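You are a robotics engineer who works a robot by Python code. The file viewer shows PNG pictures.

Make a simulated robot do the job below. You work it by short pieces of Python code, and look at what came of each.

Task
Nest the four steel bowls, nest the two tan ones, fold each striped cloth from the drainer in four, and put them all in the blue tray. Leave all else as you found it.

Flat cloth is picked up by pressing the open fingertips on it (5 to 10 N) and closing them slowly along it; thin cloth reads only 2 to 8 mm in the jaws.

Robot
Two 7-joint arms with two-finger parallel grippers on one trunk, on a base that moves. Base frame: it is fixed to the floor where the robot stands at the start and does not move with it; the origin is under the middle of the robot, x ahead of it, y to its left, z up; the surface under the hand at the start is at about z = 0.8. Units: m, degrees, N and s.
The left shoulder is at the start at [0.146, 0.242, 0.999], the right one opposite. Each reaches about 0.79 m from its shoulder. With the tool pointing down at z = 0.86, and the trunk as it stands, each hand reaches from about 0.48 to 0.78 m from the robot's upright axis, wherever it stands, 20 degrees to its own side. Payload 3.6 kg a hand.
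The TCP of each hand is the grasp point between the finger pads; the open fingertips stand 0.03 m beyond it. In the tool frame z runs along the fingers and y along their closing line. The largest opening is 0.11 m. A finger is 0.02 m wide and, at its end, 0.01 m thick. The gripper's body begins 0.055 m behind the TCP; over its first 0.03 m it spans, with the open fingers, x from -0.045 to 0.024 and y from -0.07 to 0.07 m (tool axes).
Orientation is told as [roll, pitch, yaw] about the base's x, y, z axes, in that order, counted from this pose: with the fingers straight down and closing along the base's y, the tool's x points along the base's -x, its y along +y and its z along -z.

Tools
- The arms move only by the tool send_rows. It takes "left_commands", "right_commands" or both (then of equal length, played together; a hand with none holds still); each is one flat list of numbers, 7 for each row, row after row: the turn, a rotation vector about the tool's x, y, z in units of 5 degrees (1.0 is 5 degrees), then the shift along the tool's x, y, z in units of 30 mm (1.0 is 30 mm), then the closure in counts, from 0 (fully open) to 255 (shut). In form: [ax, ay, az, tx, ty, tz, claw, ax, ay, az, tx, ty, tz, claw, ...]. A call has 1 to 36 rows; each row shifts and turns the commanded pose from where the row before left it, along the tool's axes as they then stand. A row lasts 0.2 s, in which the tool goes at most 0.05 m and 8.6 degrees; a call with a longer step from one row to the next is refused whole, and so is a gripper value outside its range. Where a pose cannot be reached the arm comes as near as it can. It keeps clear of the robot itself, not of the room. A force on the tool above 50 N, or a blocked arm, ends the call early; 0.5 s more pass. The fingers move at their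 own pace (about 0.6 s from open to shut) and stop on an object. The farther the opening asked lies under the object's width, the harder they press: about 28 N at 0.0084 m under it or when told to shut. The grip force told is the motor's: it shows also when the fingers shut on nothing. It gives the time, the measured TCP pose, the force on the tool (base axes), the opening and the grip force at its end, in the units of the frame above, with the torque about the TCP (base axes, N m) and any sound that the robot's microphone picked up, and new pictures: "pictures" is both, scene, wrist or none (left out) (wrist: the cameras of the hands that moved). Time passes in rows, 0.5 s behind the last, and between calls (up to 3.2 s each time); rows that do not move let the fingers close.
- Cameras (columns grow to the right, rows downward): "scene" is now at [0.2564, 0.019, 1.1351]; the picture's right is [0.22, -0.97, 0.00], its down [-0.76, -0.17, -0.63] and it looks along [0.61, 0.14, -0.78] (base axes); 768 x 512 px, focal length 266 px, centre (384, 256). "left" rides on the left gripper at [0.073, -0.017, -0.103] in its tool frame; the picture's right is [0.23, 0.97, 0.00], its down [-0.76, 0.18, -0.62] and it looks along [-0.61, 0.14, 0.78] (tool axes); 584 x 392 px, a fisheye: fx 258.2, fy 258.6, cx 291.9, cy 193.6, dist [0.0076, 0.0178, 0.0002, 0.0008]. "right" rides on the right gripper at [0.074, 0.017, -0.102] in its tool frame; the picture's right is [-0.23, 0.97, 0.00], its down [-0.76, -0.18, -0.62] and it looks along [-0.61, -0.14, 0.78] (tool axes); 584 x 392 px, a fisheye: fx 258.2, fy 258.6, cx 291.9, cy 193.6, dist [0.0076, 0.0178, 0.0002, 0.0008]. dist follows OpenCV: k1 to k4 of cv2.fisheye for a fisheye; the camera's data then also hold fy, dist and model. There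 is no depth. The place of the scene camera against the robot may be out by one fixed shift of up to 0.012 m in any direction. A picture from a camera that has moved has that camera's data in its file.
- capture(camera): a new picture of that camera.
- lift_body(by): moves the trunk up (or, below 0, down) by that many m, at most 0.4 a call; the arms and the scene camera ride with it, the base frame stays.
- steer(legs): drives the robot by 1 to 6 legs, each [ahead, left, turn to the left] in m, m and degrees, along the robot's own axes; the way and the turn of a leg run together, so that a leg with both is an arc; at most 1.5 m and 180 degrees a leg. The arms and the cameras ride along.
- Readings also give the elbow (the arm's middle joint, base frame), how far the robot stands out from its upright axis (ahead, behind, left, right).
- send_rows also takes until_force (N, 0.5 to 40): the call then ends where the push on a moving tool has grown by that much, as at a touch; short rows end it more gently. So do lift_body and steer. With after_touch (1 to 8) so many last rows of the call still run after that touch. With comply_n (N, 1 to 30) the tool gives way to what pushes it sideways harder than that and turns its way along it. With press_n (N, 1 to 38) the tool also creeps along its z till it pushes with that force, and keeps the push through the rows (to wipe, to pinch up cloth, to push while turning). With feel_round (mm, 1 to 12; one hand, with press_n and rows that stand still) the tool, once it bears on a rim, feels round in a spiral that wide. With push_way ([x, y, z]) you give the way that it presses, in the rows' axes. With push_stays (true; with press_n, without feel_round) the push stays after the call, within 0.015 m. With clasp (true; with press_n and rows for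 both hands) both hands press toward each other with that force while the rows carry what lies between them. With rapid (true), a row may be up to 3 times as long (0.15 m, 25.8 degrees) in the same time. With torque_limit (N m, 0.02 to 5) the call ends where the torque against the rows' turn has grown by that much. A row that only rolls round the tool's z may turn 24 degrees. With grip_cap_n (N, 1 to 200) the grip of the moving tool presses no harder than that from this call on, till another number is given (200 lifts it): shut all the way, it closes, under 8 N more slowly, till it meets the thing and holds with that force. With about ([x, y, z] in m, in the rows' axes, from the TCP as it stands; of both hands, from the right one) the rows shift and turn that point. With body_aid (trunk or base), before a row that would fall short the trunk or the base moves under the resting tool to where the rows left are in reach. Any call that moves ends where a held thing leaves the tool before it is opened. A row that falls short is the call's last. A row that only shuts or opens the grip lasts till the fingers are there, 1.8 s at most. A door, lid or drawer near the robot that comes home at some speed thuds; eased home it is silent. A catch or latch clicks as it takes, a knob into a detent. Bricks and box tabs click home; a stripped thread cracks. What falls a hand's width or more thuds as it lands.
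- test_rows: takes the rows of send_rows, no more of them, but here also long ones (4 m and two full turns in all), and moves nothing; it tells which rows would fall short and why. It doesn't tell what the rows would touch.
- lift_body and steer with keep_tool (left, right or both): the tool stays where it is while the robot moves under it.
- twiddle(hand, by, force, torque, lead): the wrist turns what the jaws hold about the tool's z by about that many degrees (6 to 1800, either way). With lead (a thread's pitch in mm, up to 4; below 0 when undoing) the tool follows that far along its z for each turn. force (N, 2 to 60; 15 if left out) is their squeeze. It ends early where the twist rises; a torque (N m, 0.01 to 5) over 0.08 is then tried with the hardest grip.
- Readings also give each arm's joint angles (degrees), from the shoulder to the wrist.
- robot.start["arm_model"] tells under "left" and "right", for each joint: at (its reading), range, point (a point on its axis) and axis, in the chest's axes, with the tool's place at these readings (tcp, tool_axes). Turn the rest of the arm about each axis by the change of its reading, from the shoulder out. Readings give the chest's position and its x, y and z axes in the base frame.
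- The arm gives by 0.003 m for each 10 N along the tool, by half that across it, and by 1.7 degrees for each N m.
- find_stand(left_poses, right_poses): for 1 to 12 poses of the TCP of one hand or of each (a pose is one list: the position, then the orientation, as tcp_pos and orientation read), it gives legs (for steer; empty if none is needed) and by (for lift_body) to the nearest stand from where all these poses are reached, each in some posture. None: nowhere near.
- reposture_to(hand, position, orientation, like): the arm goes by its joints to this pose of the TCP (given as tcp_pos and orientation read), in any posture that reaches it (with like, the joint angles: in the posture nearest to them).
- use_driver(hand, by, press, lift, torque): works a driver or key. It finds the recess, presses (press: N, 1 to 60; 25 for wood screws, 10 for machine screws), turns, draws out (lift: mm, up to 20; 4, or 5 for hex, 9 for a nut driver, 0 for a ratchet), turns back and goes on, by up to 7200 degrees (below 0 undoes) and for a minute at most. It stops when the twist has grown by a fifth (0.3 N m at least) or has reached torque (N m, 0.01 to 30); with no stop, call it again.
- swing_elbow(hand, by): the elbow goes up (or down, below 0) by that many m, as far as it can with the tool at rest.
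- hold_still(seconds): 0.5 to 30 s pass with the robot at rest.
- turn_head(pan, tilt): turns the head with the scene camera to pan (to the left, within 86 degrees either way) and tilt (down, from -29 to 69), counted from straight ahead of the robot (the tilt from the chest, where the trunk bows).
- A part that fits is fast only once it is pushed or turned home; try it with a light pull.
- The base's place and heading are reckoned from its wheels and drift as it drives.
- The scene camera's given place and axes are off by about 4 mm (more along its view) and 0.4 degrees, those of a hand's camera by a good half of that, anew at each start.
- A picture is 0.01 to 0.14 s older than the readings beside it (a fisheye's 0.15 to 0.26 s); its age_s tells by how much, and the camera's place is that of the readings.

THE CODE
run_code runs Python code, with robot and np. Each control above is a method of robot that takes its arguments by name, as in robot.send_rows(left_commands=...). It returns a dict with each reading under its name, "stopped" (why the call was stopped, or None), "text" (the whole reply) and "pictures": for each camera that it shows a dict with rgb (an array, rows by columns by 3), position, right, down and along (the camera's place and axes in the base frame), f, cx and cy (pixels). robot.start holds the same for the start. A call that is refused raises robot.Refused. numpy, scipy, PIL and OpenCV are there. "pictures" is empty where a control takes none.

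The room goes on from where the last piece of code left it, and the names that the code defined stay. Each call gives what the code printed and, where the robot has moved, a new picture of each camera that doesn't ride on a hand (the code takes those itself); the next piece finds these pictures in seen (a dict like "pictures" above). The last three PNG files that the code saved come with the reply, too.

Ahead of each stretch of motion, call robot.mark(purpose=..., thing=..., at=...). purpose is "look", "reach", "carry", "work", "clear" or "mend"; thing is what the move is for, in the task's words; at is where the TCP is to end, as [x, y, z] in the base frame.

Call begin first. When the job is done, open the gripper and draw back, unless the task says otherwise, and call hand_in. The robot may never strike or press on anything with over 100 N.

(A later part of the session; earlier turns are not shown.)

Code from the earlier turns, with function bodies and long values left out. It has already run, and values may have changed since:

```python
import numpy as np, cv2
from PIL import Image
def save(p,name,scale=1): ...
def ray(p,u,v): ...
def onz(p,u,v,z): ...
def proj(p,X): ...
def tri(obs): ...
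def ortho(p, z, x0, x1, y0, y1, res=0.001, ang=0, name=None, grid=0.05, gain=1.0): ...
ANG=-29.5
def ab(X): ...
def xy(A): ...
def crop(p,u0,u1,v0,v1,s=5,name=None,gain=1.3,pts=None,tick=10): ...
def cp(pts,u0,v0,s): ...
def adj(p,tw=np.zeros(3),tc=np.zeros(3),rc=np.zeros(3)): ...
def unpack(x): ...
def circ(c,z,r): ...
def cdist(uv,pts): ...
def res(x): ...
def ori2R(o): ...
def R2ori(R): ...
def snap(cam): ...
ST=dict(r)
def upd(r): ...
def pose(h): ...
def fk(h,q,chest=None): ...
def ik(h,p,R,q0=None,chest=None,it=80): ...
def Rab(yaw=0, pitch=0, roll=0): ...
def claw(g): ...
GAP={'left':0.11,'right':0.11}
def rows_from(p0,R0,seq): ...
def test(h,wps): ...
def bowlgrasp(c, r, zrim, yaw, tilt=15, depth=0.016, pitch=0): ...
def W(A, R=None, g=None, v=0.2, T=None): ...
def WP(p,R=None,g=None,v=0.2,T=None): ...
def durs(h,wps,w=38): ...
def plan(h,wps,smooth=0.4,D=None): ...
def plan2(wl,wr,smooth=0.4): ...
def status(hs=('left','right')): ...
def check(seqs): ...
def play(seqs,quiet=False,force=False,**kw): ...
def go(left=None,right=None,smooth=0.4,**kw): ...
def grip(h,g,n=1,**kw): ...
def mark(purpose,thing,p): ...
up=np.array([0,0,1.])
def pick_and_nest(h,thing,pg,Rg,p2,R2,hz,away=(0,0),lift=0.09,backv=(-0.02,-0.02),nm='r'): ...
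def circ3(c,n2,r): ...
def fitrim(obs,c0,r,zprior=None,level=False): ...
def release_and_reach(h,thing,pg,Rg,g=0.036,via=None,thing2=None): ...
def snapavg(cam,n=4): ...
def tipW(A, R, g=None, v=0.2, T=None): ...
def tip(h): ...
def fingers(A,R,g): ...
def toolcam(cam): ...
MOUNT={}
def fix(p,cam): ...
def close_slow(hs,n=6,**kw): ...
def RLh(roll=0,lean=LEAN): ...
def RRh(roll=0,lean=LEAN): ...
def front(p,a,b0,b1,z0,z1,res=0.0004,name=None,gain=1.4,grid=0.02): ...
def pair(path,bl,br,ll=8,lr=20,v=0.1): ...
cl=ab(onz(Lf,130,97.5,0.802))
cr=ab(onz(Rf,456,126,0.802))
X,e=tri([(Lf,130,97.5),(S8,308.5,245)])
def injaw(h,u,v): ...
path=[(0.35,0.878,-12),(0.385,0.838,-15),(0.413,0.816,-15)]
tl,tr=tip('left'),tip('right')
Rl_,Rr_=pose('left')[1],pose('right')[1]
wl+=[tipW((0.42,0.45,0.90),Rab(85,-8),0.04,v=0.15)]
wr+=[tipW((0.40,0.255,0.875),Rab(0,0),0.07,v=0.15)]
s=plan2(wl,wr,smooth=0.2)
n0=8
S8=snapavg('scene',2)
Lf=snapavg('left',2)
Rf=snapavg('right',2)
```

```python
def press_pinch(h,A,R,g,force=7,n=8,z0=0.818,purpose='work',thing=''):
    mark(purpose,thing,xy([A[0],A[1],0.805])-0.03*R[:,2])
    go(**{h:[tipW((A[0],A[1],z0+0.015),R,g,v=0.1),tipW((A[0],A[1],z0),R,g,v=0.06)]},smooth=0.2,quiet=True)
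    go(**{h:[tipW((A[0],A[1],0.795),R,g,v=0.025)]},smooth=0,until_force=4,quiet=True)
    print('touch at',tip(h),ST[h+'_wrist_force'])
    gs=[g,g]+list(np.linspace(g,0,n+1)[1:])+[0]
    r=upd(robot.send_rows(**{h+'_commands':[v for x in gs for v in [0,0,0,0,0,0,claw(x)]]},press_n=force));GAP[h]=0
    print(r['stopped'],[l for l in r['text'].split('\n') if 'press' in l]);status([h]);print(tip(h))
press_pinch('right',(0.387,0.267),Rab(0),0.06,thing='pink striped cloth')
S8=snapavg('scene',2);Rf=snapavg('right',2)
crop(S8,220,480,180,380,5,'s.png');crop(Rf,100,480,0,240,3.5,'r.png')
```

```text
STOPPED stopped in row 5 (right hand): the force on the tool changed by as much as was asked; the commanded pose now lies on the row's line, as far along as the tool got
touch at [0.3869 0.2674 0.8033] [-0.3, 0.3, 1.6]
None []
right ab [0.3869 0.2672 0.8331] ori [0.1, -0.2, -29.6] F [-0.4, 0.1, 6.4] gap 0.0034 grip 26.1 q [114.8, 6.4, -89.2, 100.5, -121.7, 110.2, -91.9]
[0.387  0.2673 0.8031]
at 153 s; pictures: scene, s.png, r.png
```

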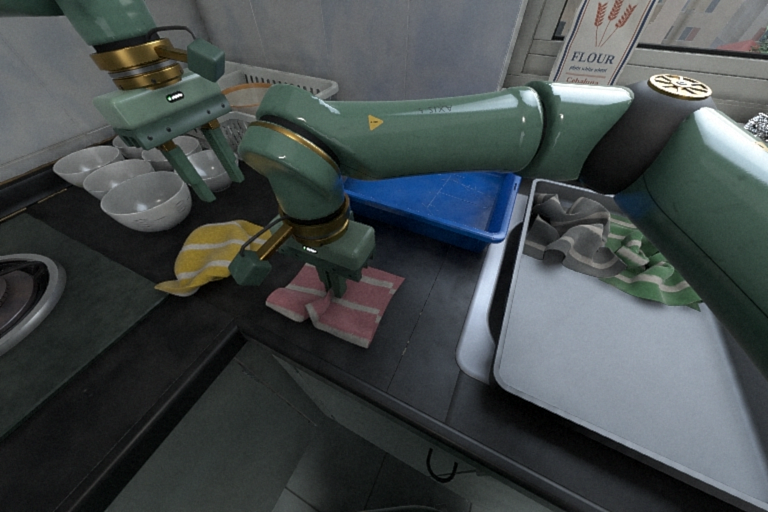

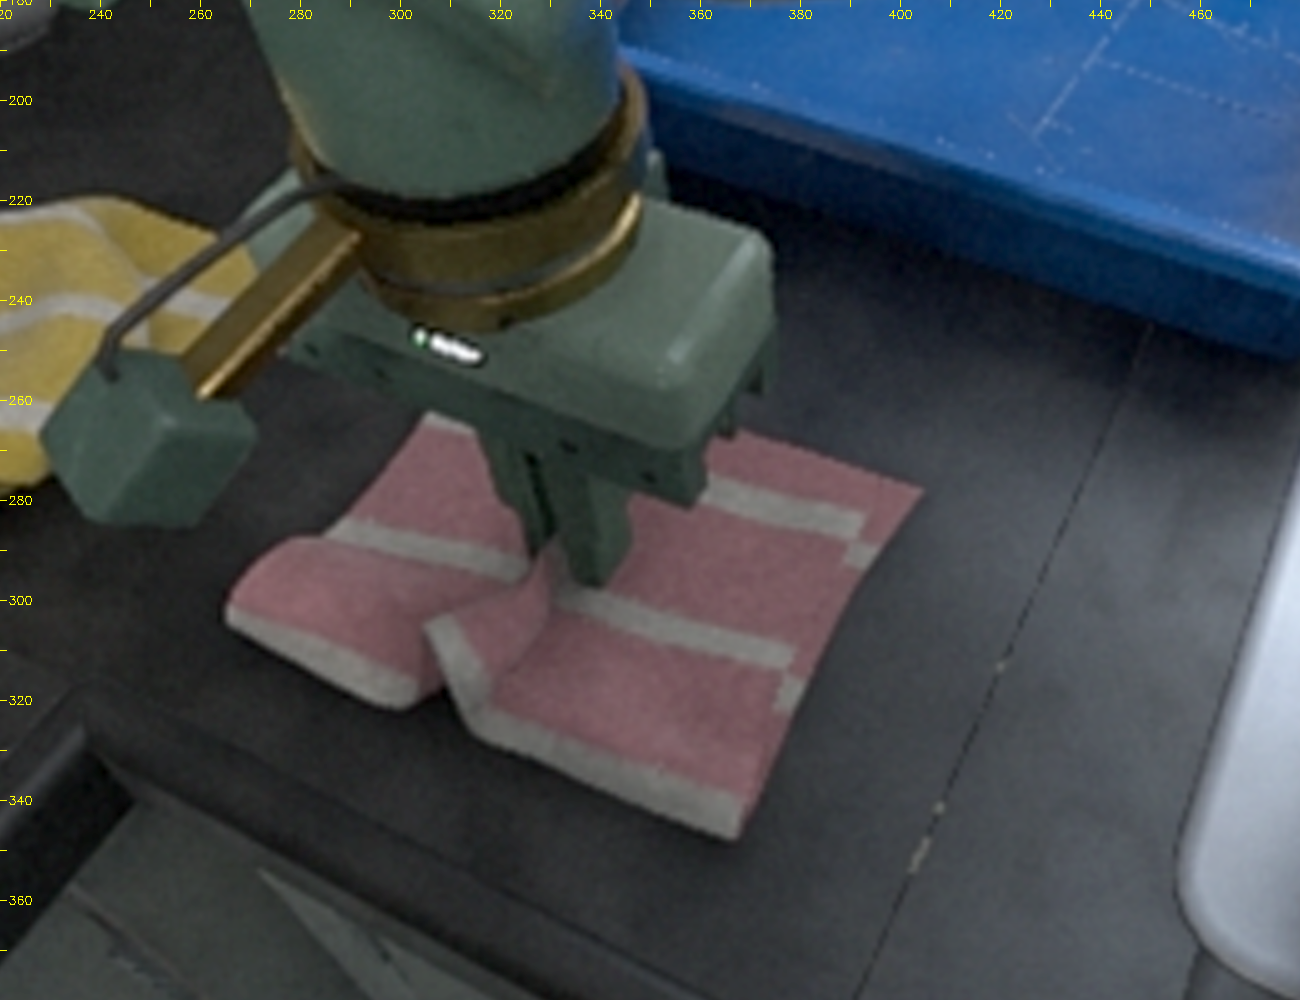

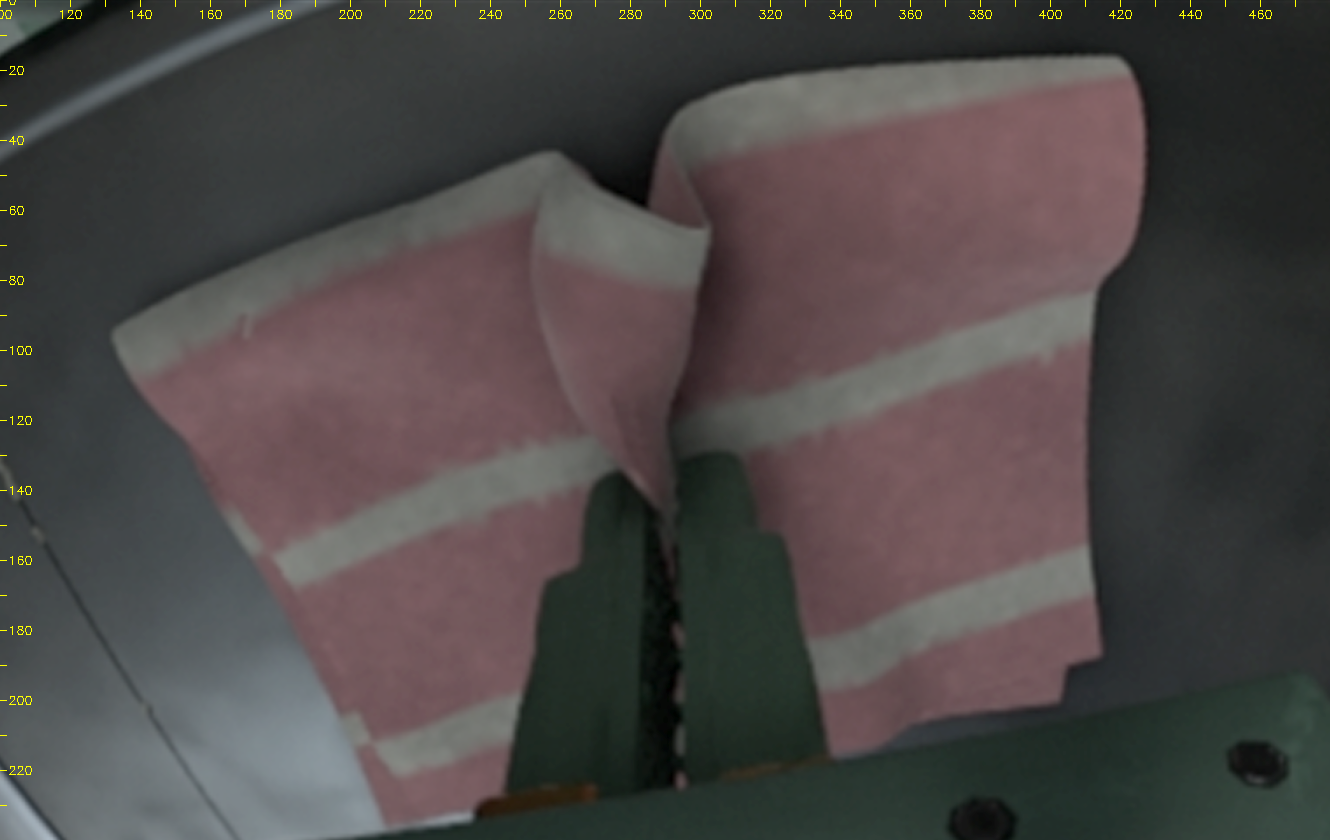

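```python
w=[tipW((0.387,0.267,0.87),Rab(0),v=0.06),tipW((0.41,0.272,0.93),Rab(0),v=0.1)]
mark('work','pink striped cloth',w[-1]['p'])
go(right=w)
S8=snap('scene');Rf=snap('right');Lf=snap('left')
crop(S8,200,460,120,340,5,'s.png');crop(Rf,150,430,0,220,3.5,'r.png');crop(Lf,150,450,0,160,3.5,'l.png')
```

```text
right ab [0.4106 0.272  0.9571] ori [-0.2, 0.1, -29.5] F [-0.7, -0.2, -0.3] gap 0.0032 grip 25.4 q [130.3, 6.2, -85.1, 89.7, -111.1, 119.6, -105.7]
  rows 11 err [ 0.0005 -0.0002 -0.0029] 0.2 chest [0.1287, 0.0001, 1.0038]
at 157 s; pictures: scene, s.png, r.png, l.png
```

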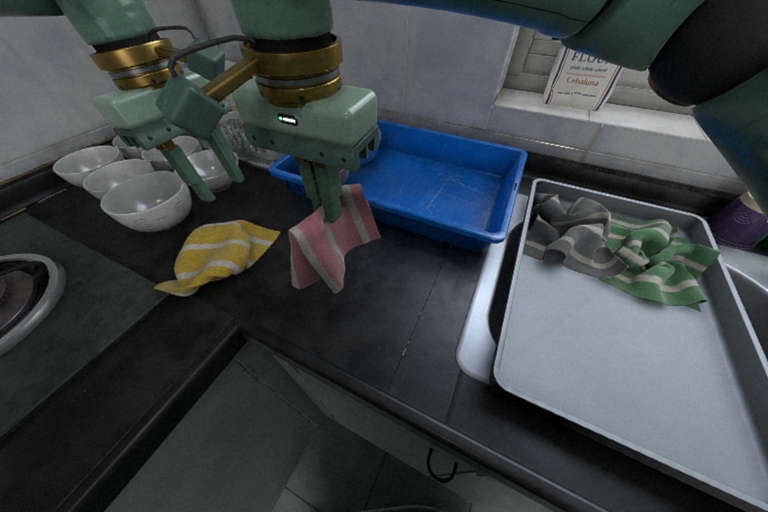

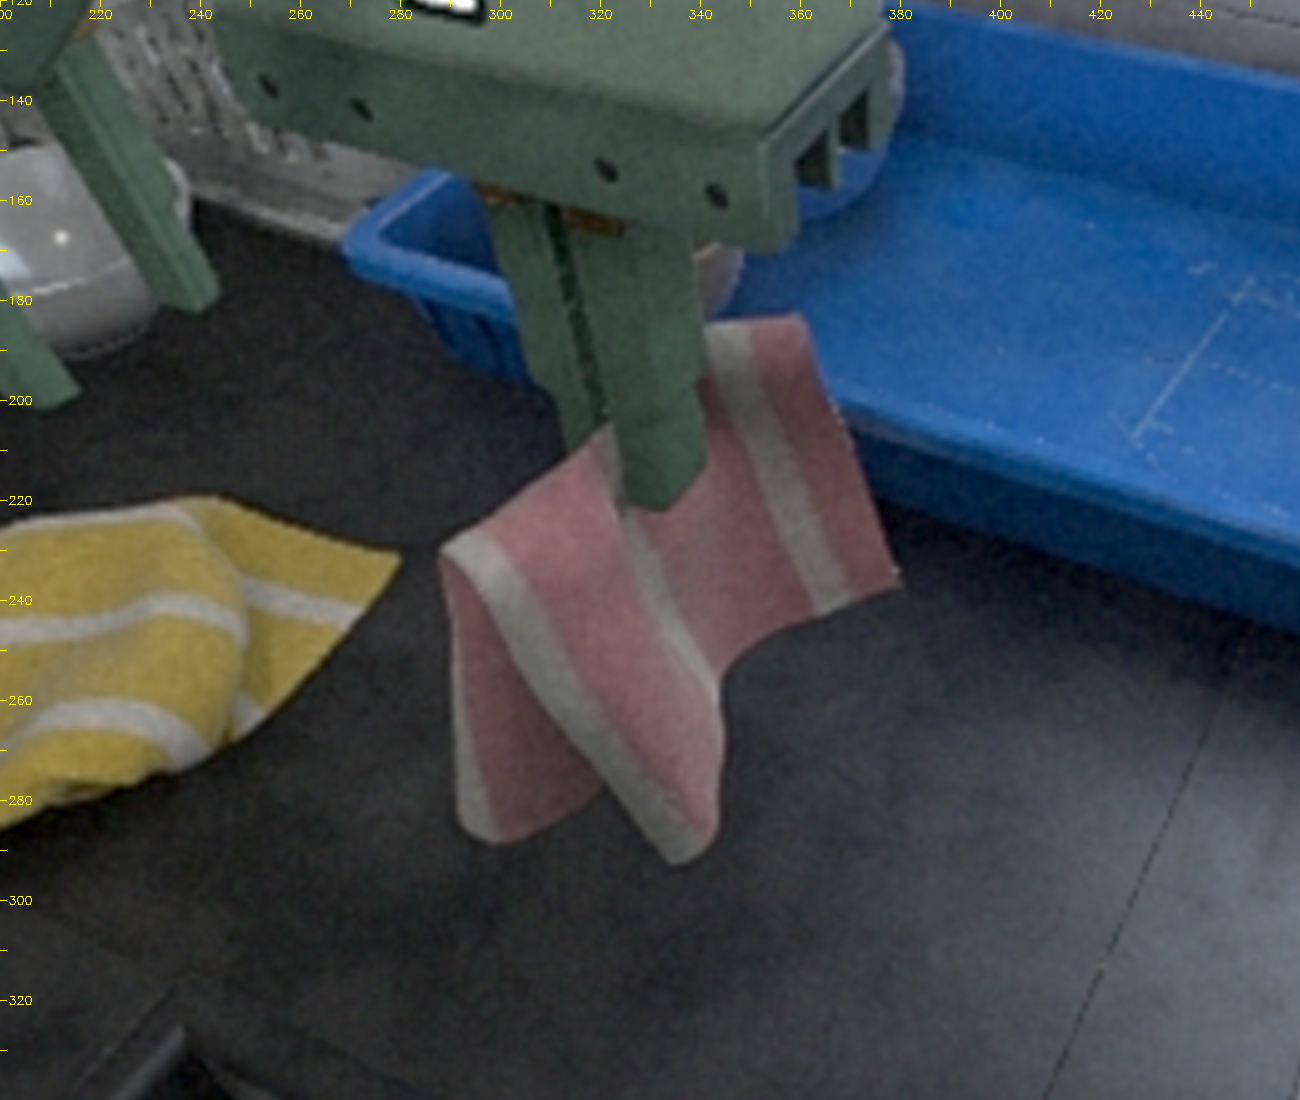

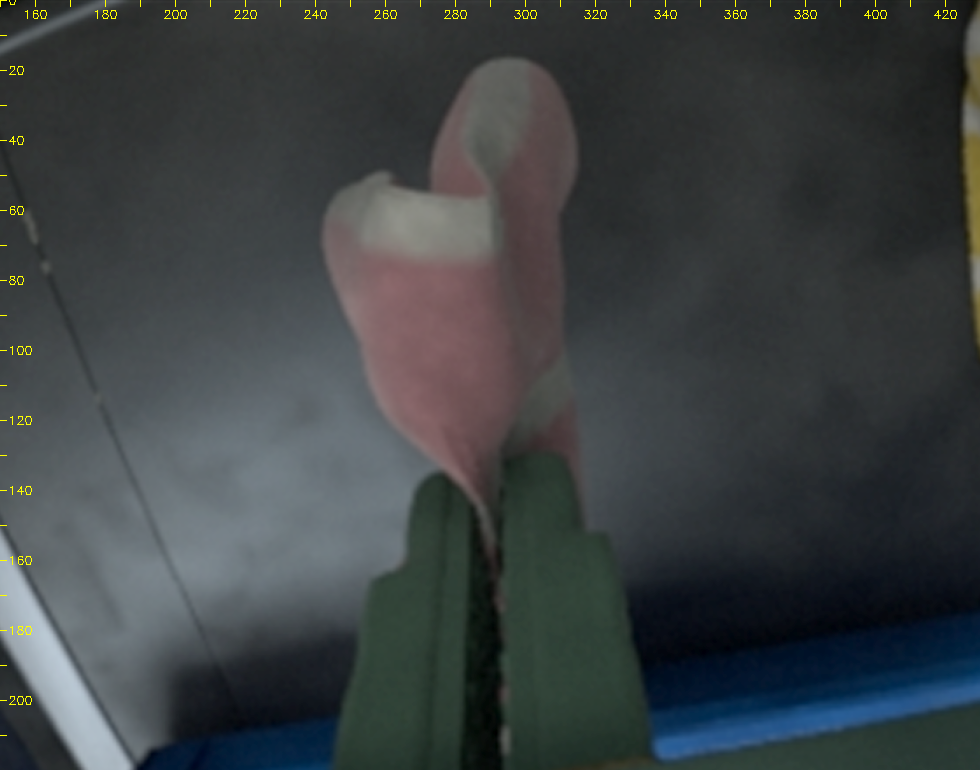

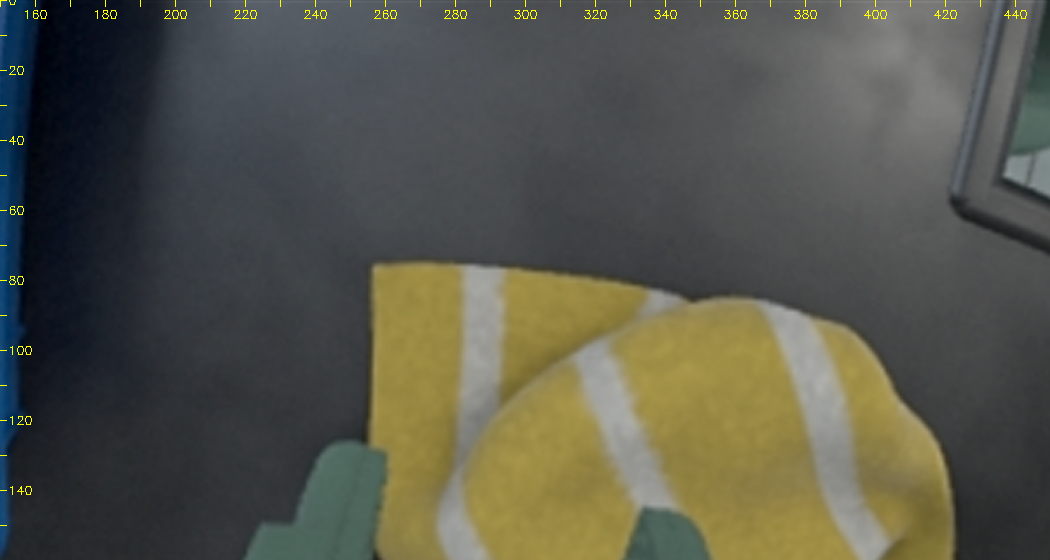

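```python
w=[tipW((0.48,0.285,0.962),Rab(0,0,8),v=0.15),tipW((0.62,0.315,0.96),Rab(0,0,25),v=0.15),tipW((0.722,0.33,0.905),Rab(0,0,38),v=0.12),tipW((0.724,0.292,0.866),Rab(0,0,38),v=0.07),tipW((0.724,0.246,0.824),Rab(0,0,38),v=0.07)]
s=plan2(None,w);print(check(s),len(s['right']))
mark('carry','pink striped cloth',w[-1]['p'])
play(s)
S8=snapavg('scene',2);Rf=snapavg('right',2)
crop(S8,320,520,90,240,6,'s.png');crop(Rf,150,500,0,260,3.5,'r.png')
```

```text
every row is in reach 23
right ab [0.7242 0.2272 0.8477] ori [37.9, -0.1, -29.6] F [-0.3, -1.0, -0.5] gap 0.0032 grip 27.1 q [100.5, 31.6, -69.5, 65.2, -107.6, 78.9, -144.5]
  rows 23 err [ 0.     -0.0004  0.0001] 0.2 chest [0.1288, -0.0001, 1.0038]
at 162 s; pictures: scene, s.png, r.png
```

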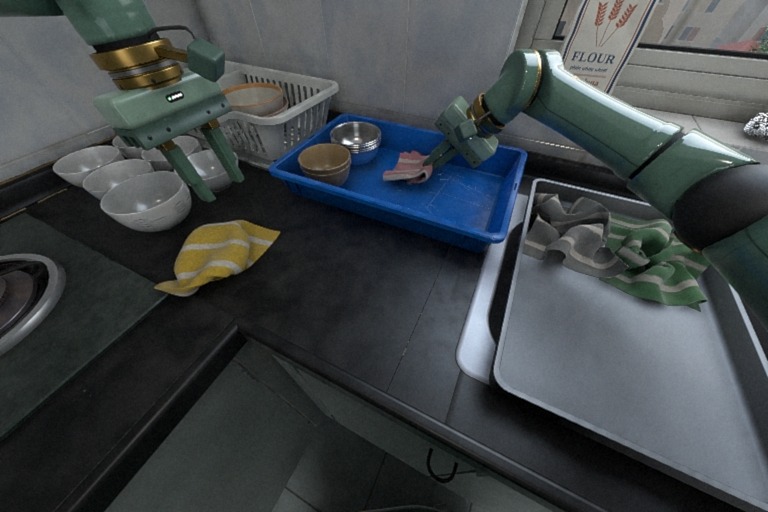

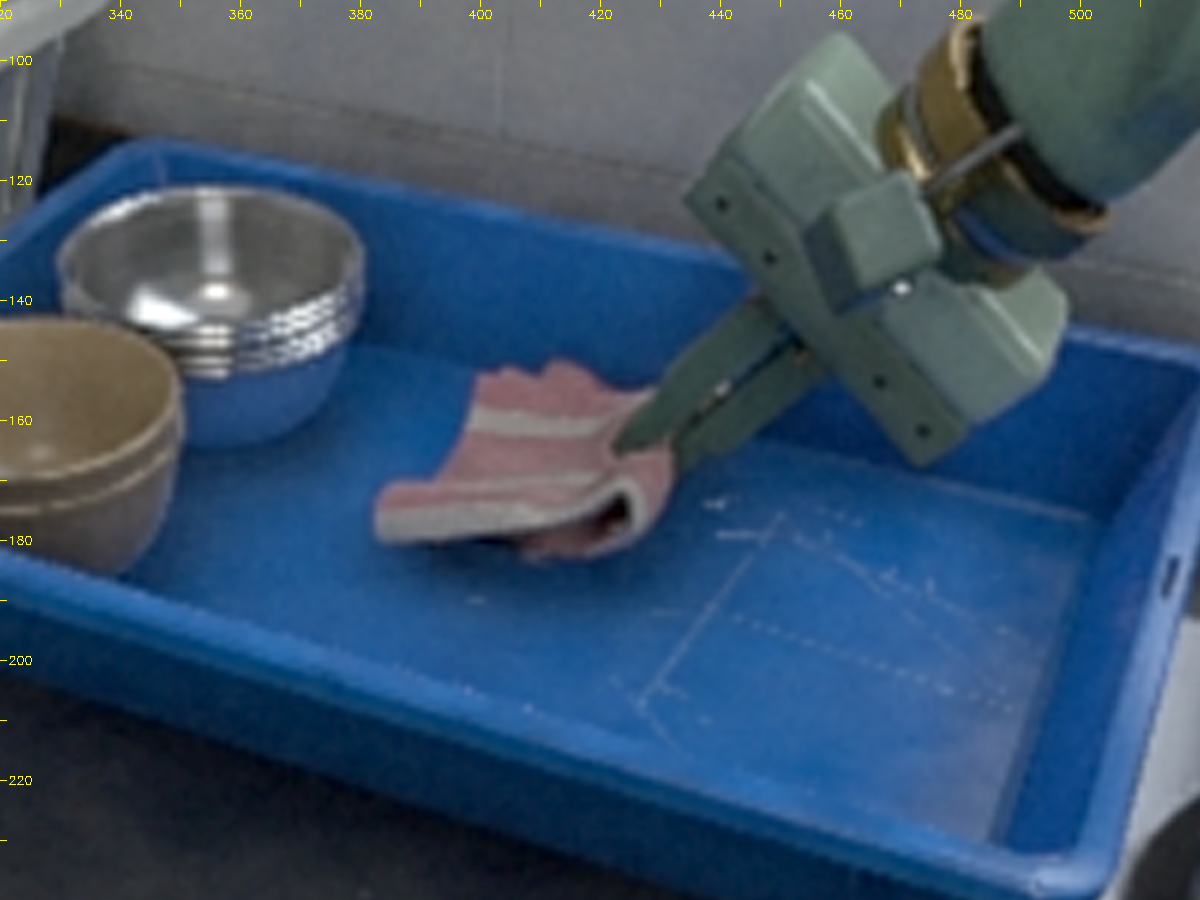

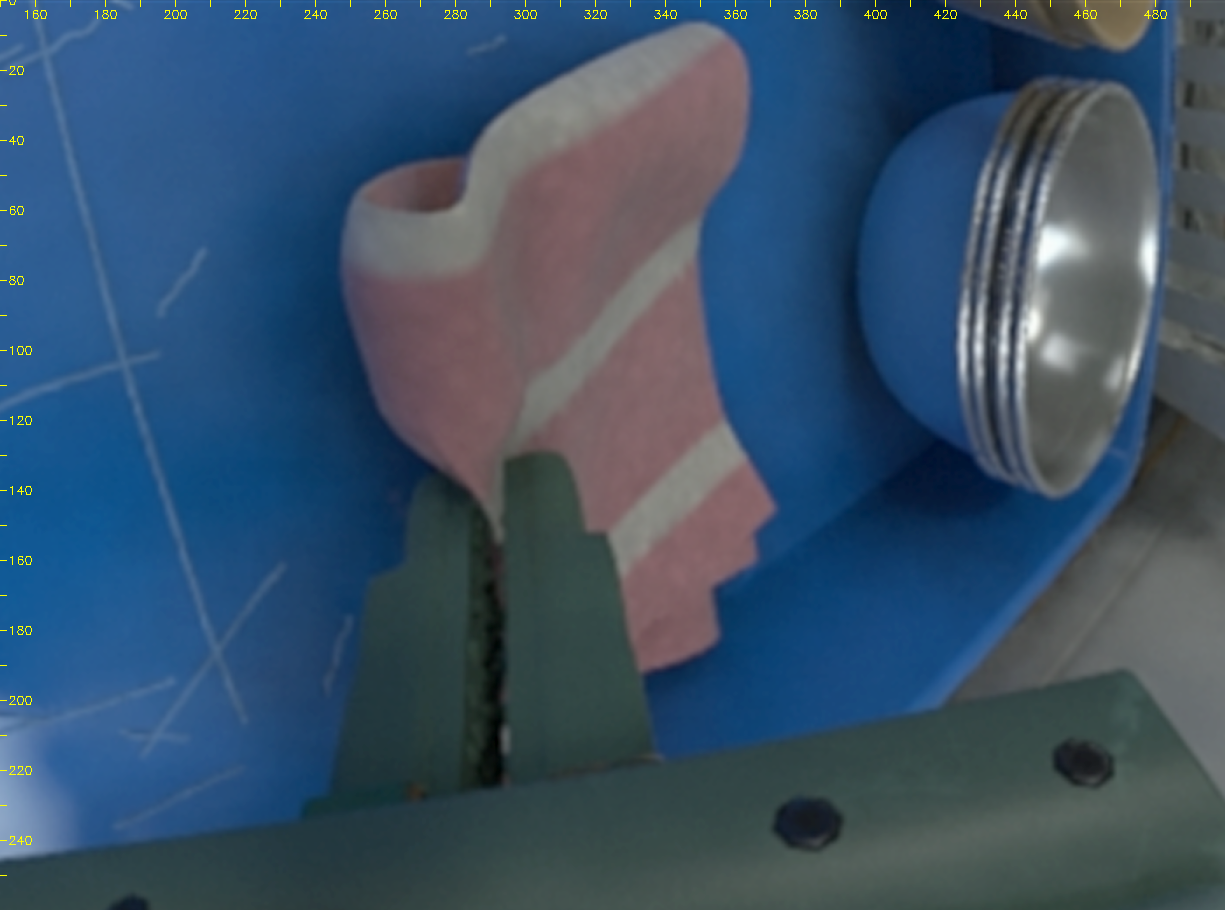

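```python
t=tip('right');R=pose('right')[1];zb=ab(R[:,2])
w=[tipW(t+[0,0,0.001],R,0.022,T=0.4),tipW(t-zb*0.04,R,0.024,v=0.08),tipW((0.68,0.25,0.91),Rab(0,10,10),0.04,v=0.15)]
mark('clear','pink striped cloth',w[-1]['p'])
go(right=w,smooth=0.2)
S8=snapavg('scene',3);Rf=snapavg('right',2)
crop(S8,340,480,120,220,8,'s.png');crop(Rf,150,500,0,260,3.5,'r.png')
ortho(Rf,0.812,0.62,0.82,0.18,0.40,res=0.0003,ang=ANG,name='o2.png',gain=1.3,grid=0.02)
```

```text
right ab [0.6745 0.2449 0.9394] ori [10.3, -9.7, -31.3] F [0.0, -0.1, 0.0] gap 0.0405 grip 0.1 q [124.4, 18.4, -89.4, 62.9, -121.3, 106.4, -138.5]
  rows 10 err [-0.0003  0.0002  0.0003] 0.2 chest [0.1288, -0.0, 1.0037]
at 165 s; pictures: scene, s.png, r.png, o2.png
```

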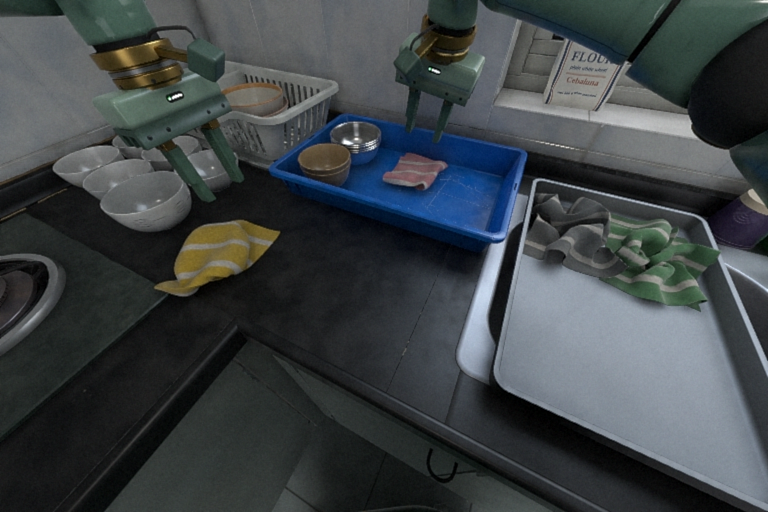

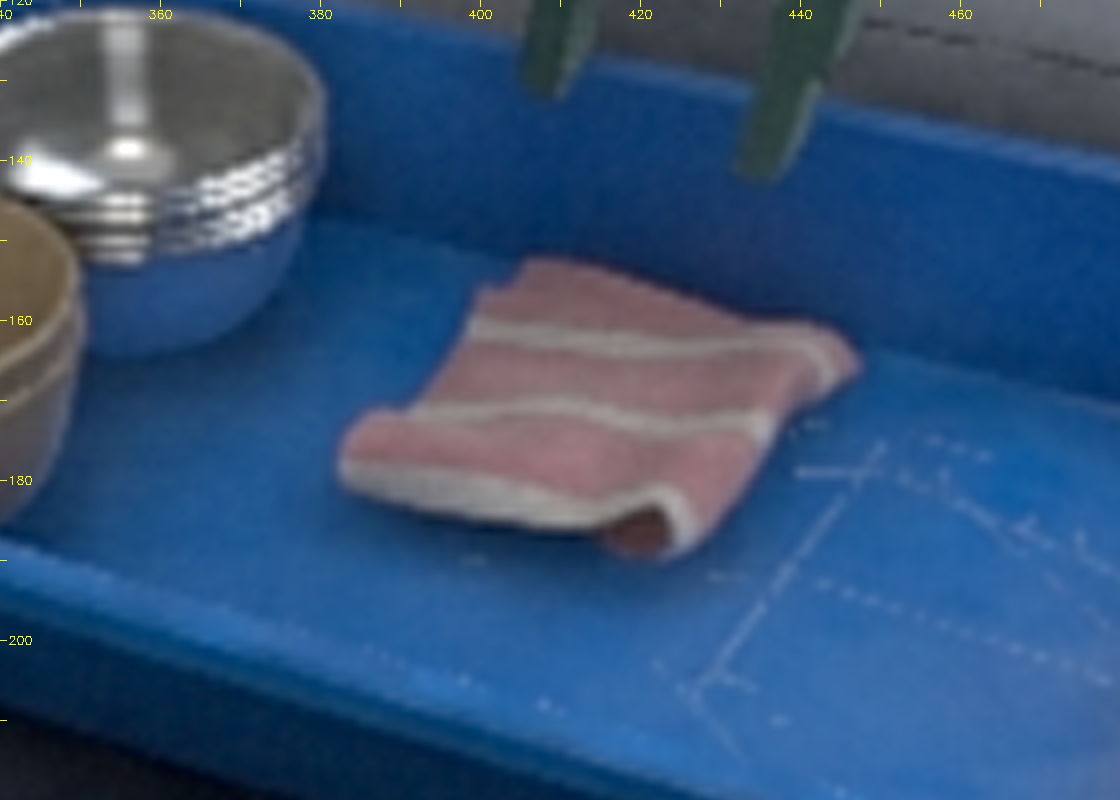

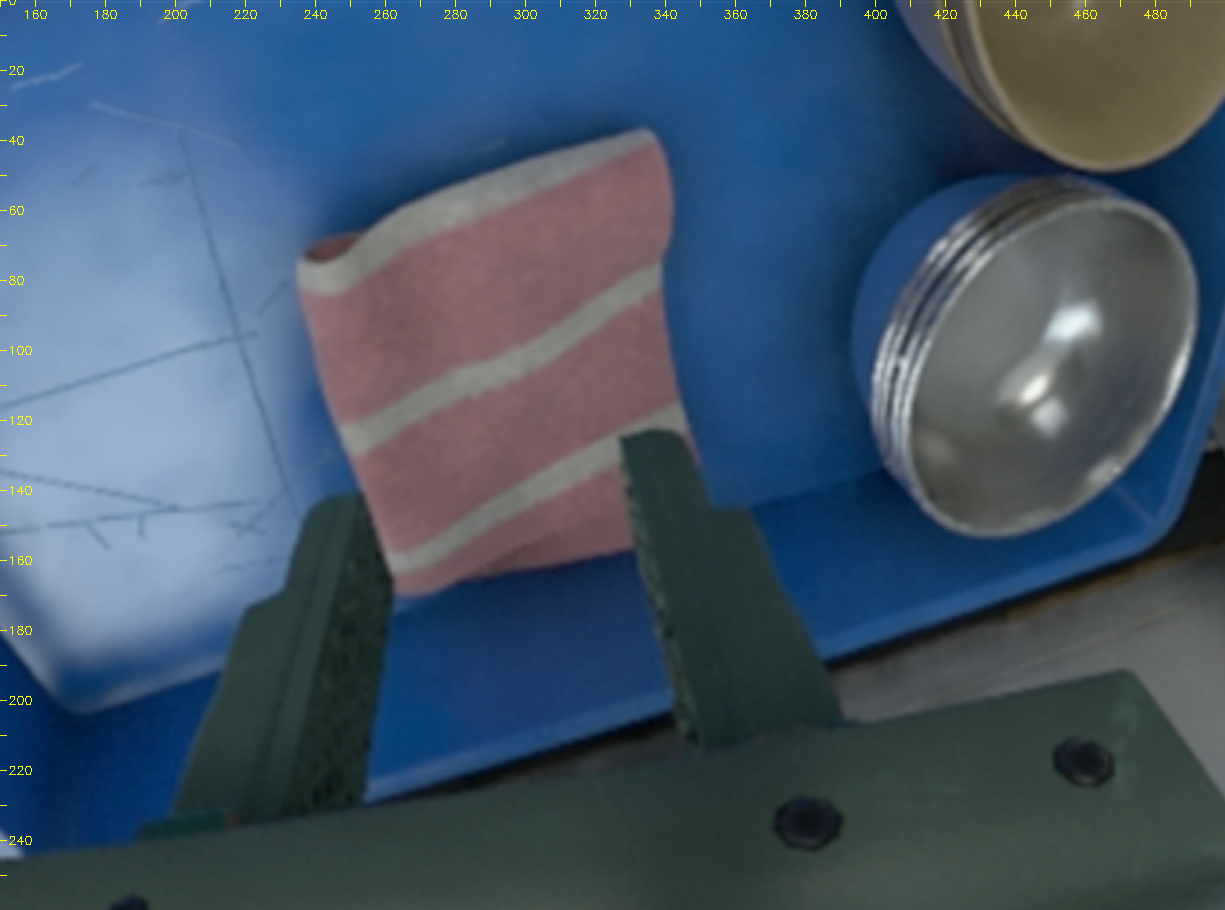

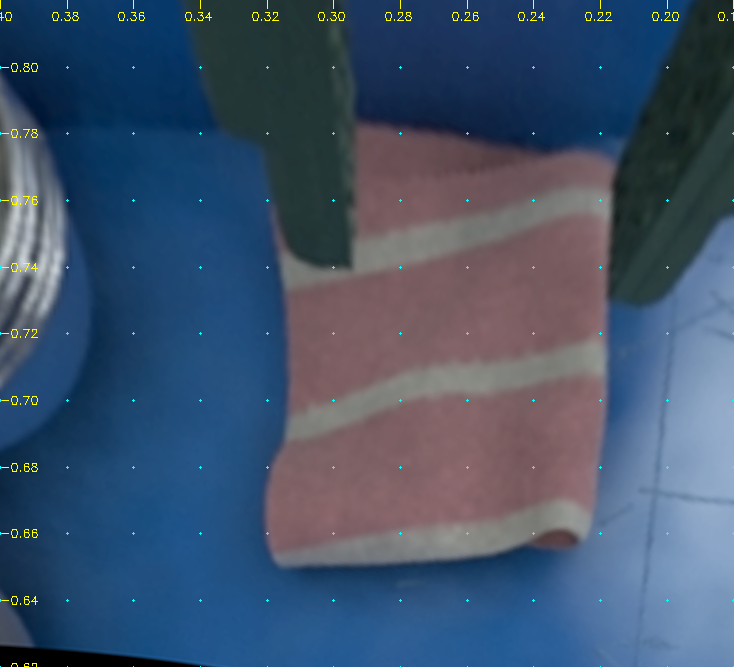

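```python
Lf=snapavg('left',2)
a=ortho(Lf,0.802,0.24,0.50,0.36,0.60,res=0.0004,ang=ANG,gain=1.3,grid=0.02)
b=ortho(S8,0.802,0.24,0.50,0.36,0.60,res=0.0004,ang=ANG,gain=1.3,grid=0.02)
Image.fromarray(np.hstack([a,b])).save('o2.png')
X,e=tri([(Lf,256.5,76),(S8,280,231.5)]);print(ab(X),e)
X,e=tri([(Lf,414,180),(S8,154.5,286.5)]);print(ab(X),e)
```

```text
[0.4529 0.42   0.8028] [array([2.1, 1.8]), array([ 1.4, -0.5])]
[0.279  0.4958 0.8175] [array([1.3, 2.2]), array([2.5, 0.3])]
at 165 s; pictures: o2.png
```

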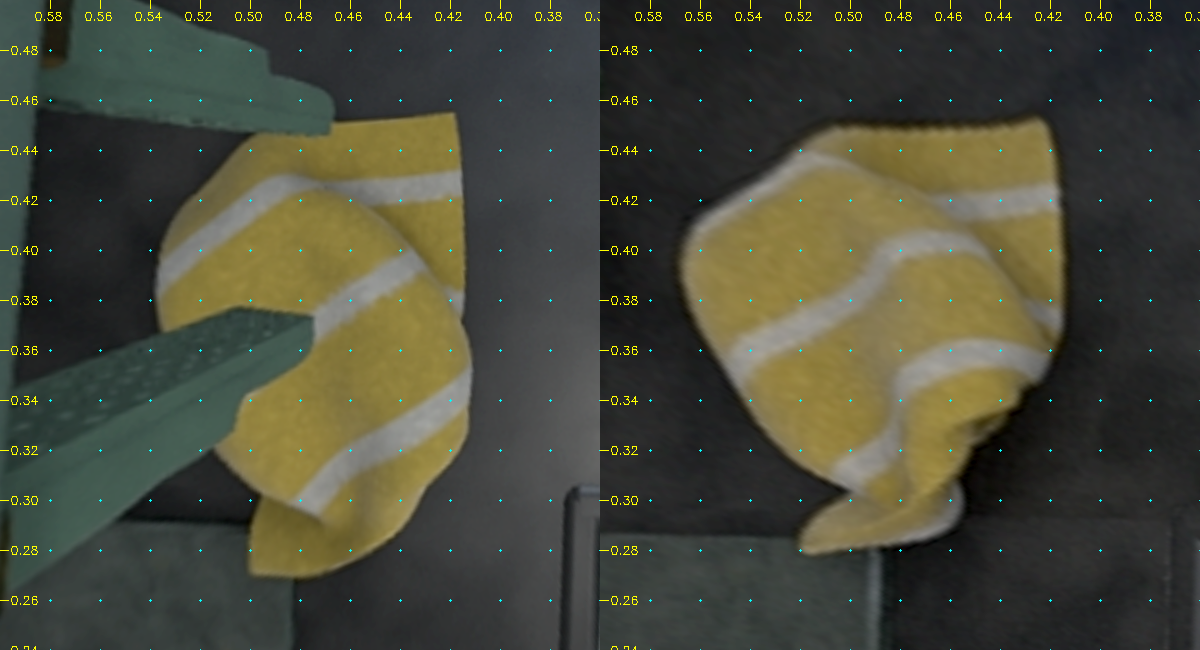

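```python
Rg=Rab(-90)
wl=[tipW((0.36,0.50,0.95),Rab(88,-25),0.035,v=0.15),tipW((0.29,0.52,0.98),Rab(90,-45),0.035,v=0.15)]
wr=[tipW((0.52,0.34,0.92),Rab(-55,3,3),0.035,v=0.2),tipW((0.435,0.425,0.87),Rab(-88),0.03,v=0.15),tipW((0.429,0.430,0.845),Rg,0.03,v=0.1)]
s=plan2(wl,wr);print(check(s),len(s['right']))
mark('reach','yellow striped cloth',wr[-1]['p'])
play(s)
Rf=snapavg('right',2)
ortho(Rf,0.802,0.34,0.50,0.36,0.52,res=0.0003,ang=ANG,gain=1.3,grid=0.02,name='o2.png')
```

```text
right hand would fall short: row 13 (row 13: joint 2 at its end (1 is at the shoulder); short by 0.025 m and 5.0 degrees; no clear posture reaches the last pose from here; it does with the base 0.1 m ahead and 0.0 to the left; it does with the tool turned by [29.0, 8.0, 0.0] degrees about the base axes; with body_aid the robot looks for a place from which the rows are in reach) 15
Traceback (most recent call last):
  File "code64", line 7, in <module>
    play(s)
    ~~~~^^^
  File "code9", line 53, in play
    if 'short' in t: raise RuntimeError(t)
                     ^^^^^^^^^^^^^^^^^^^^^
RuntimeError: right hand would fall short: row 13 (row 13: joint 2 at its end (1 is at the shoulder); short by 0.025 m and 5.0 degrees; no clear posture reaches the last pose from here; it does with the base 0.1 m ahead and 0.0 to the left; it does with the tool turned by [29.0, 8.0, 0.0] degrees about the base axes; with body_aid the robot looks for a place from which the rows are in reach)
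at 165 s; pictures: scene
```

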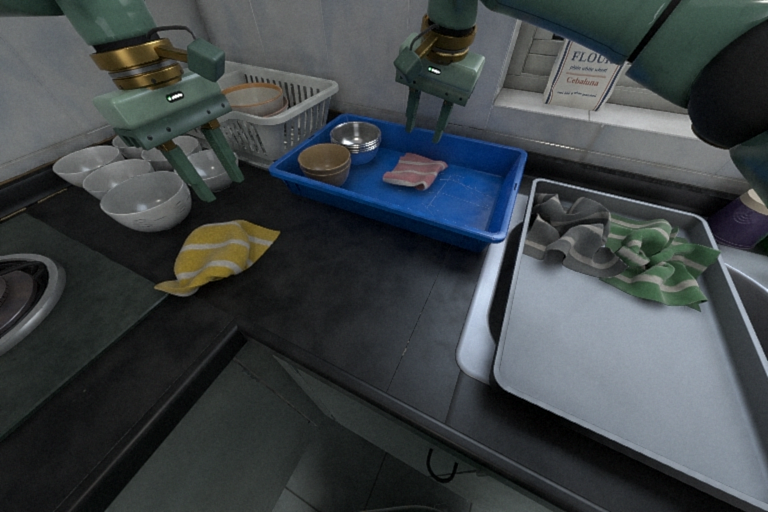

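```python
def tt(h,lst): return test(h,[(xy(A)-0.03*R[:,2],R) for A,R in lst])
for yaw in [0,8,15]:
    print(yaw,tt('left',[((0.442,0.443,0.86),Rab(45)),((0.442,0.443,0.84),Rab(yaw)),((0.442,0.443,0.80),Rab(yaw)),((0.42,0.43,0.95),Rab(45,-10)),((0.41,0.36,1.11),Rab(90,-30))]))
for pit in [-50,-65,-75]:
    for A in [(0.38,0.28,0.9),(0.45,0.28,0.9)]:
        print(pit,A,tt('right',[((0.55,0.15,0.95),Rab(-60,-20)),((A[0],A[1]-0.08,A[2]+0.03),Rab(-90,pit)),(A,Rab(-90,pit))]))
```

```text
0 left hand would fall short: row 2, 3, 4 (row 2: joint 7 at its end (1 is at the shoulder); short by 0.006 m and 14.0 degrees; another posture of the arm reaches the last pose; with body_aid the robot looks for a place from which the rows are in reach)
8 left hand would fall short: row 2, 3 (row 2: joint 7 at its end (1 is at the shoulder); short by 0.003 m and 5.0 degrees; another posture of the arm reaches the last pose; with body_aid the robot looks for a place from which the rows are in reach)
15 every row is in reach
-50 (0.38, 0.28, 0.9) right hand would fall short: row 2 (row 2: joint 4 at its end (1 is at the shoulder); short by 0.013 m and 3.0 degrees; another posture of the arm reaches the last pose; with body_aid the robot looks for a place from which the rows are in reach)
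-50 (0.45, 0.28, 0.9) every row is in reach
-65 (0.38, 0.28, 0.9) right hand would fall short: row 2, 3 (row 2: joint 4 at its end (1 is at the shoulder); short by 0.038 m and 11.0 degrees; another posture of the arm reaches the last pose; with body_aid the robot looks for a place from which the rows are in reach)
-65 (0.45, 0.28, 0.9) every row is in reach
-75 (0.38, 0.28, 0.9) right hand would fall short: row 2, 3 (row 2: joint 4 at its end (1 is at the shoulder); short by 0.047 m and 16.0 degrees; another posture of the arm reaches the last pose; with body_aid the robot looks for a place from which the rows are in reach)
-75 (0.45, 0.28, 0.9) every row is in reach
at 165 s; pictures: scene
```

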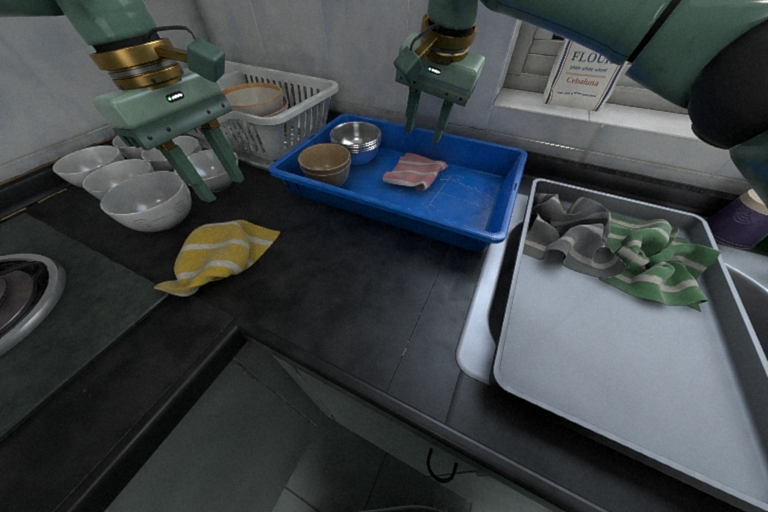

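```python
Rg=Rab(18)
wl=[tipW((0.438,0.441,0.87),Rab(40,-3),0.03,v=0.15),tipW((0.440,0.440,0.84),Rg,0.027,v=0.1)]
wr=[tipW((0.55,0.20,0.95),Rab(-50,-10,3),0.035,v=0.2),tipW((0.47,0.20,0.96),Rab(-88,-45),0.035,v=0.15)]
s=plan2(wl,wr);print(check(s),len(s['right']))
mark('reach','yellow striped cloth',wl[-1]['p'])
play(s)
Lf=snapavg('left',2)
cn=None
im=crop(Lf,160,440,20,240,4,'l.png',pts=proj(Lf,fingers((0.440,0.440,0.802),Rg,0.03)))
```

```text
every row is in reach 16
left ab [0.4402 0.4404 0.8701] ori [-0.1, 0.1, -11.5] F [-0.1, 0.0, 0.4] gap 0.0269 grip 0.1 q [135.1, 31.1, -113.6, 90.8, -98.0, 95.6, -166.9]
right ab [0.4704 0.1786 0.9812] ori [0.3, 45.0, -117.5] F [-0.5, -0.9, -1.1] gap 0.0347 grip 0.0 q [94.4, 39.7, -44.1, 128.4, -126.2, 100.4, -10.5]
  rows 16 err [0.0004 0.0002 0.0001] 0.1 chest [0.129, -0.0001, 1.0032]
  rows 16 err [-0.0005 -0.     -0.    ] 0.3 chest [0.129, -0.0001, 1.0032]
at 168 s; pictures: scene, l.png
```

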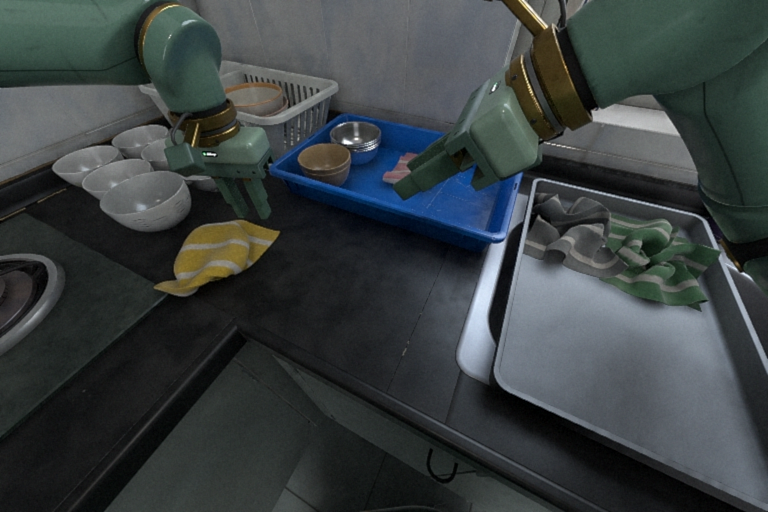

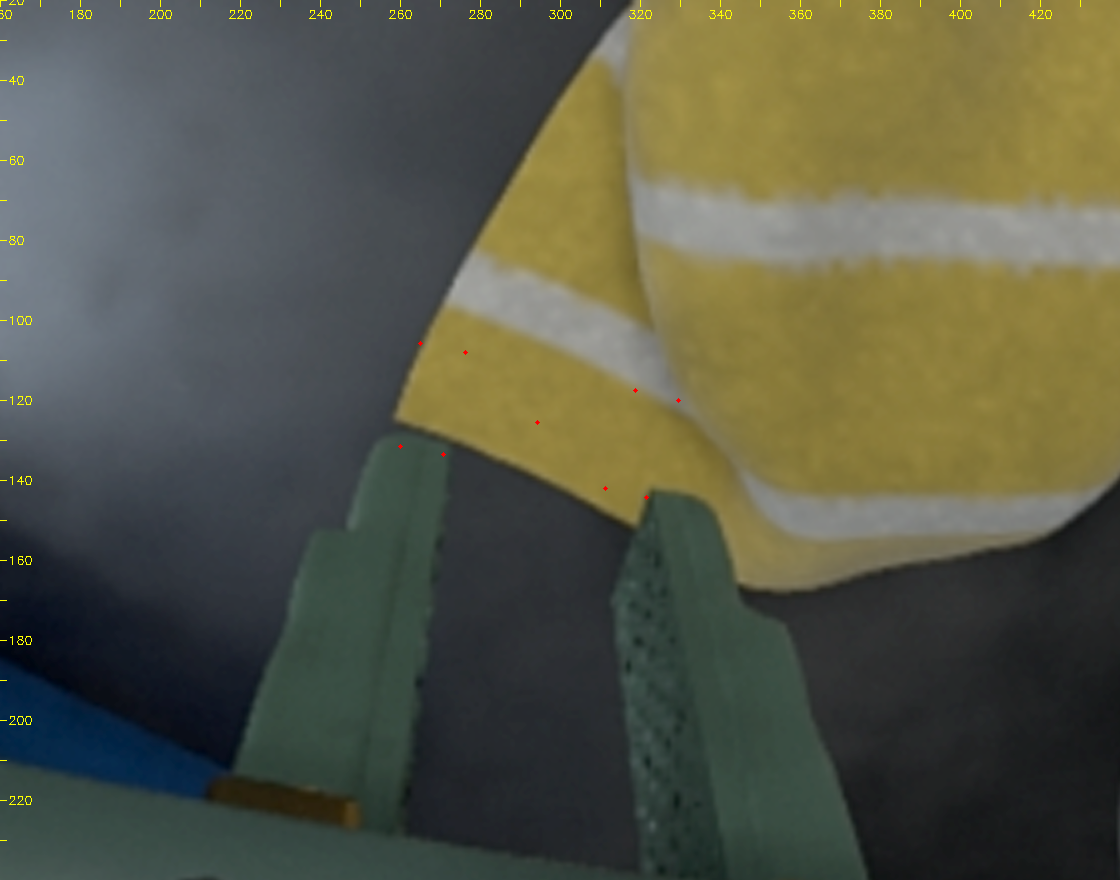

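```python
def press_pinch(h,A,R,g,force=7,n=8,z0=0.813,zend=0.793,purpose='work',thing=''):
    mark(purpose,thing,xy([A[0],A[1],zend+0.009])-0.03*R[:,2])
    go(**{h:[tipW((A[0],A[1],z0),R,g,v=0.08)]},smooth=0.2,quiet=True)
    go(**{h:[tipW((A[0],A[1],zend),R,g,v=0.025)]},smooth=0,until_force=4,quiet=True)
    print('touch at',tip(h),ST[h+'_wrist_force'])
    gs=[g,g]+list(np.linspace(g,0,n+1)[1:])+[0]
    r=upd(robot.send_rows(**{h+'_commands':[v for x in gs for v in [0,0,0,0,0,0,claw(x)]]},press_n=force));GAP[h]=0
    print(r['stopped']);status([h]);print(tip(h))
press_pinch('left',(0.4385,0.4405),Rg,0.028,n=5,purpose='reach',thing='yellow striped cloth')
Lf=snapavg('left',2);crop(Lf,160,440,20,240,4,'l.png')
```

```text
STOPPED stopped in row 4 (left hand): the force on the tool changed by as much as was asked; the commanded pose now lies on the row's line, as far along as the tool got
touch at [0.4385 0.4405 0.7947] [-0.1, -0.6, 2.1]
None
left ab [0.4386 0.44   0.8246] ori [0.2, -0.3, -11.4] F [-1.0, 0.6, 6.2] gap 0.0023 grip 21.5 q [130.2, 31.5, -114.4, 92.6, -100.8, 90.3, -162.5]
[0.4387 0.4402 0.7946]
at 173 s; pictures: scene, l.png
```

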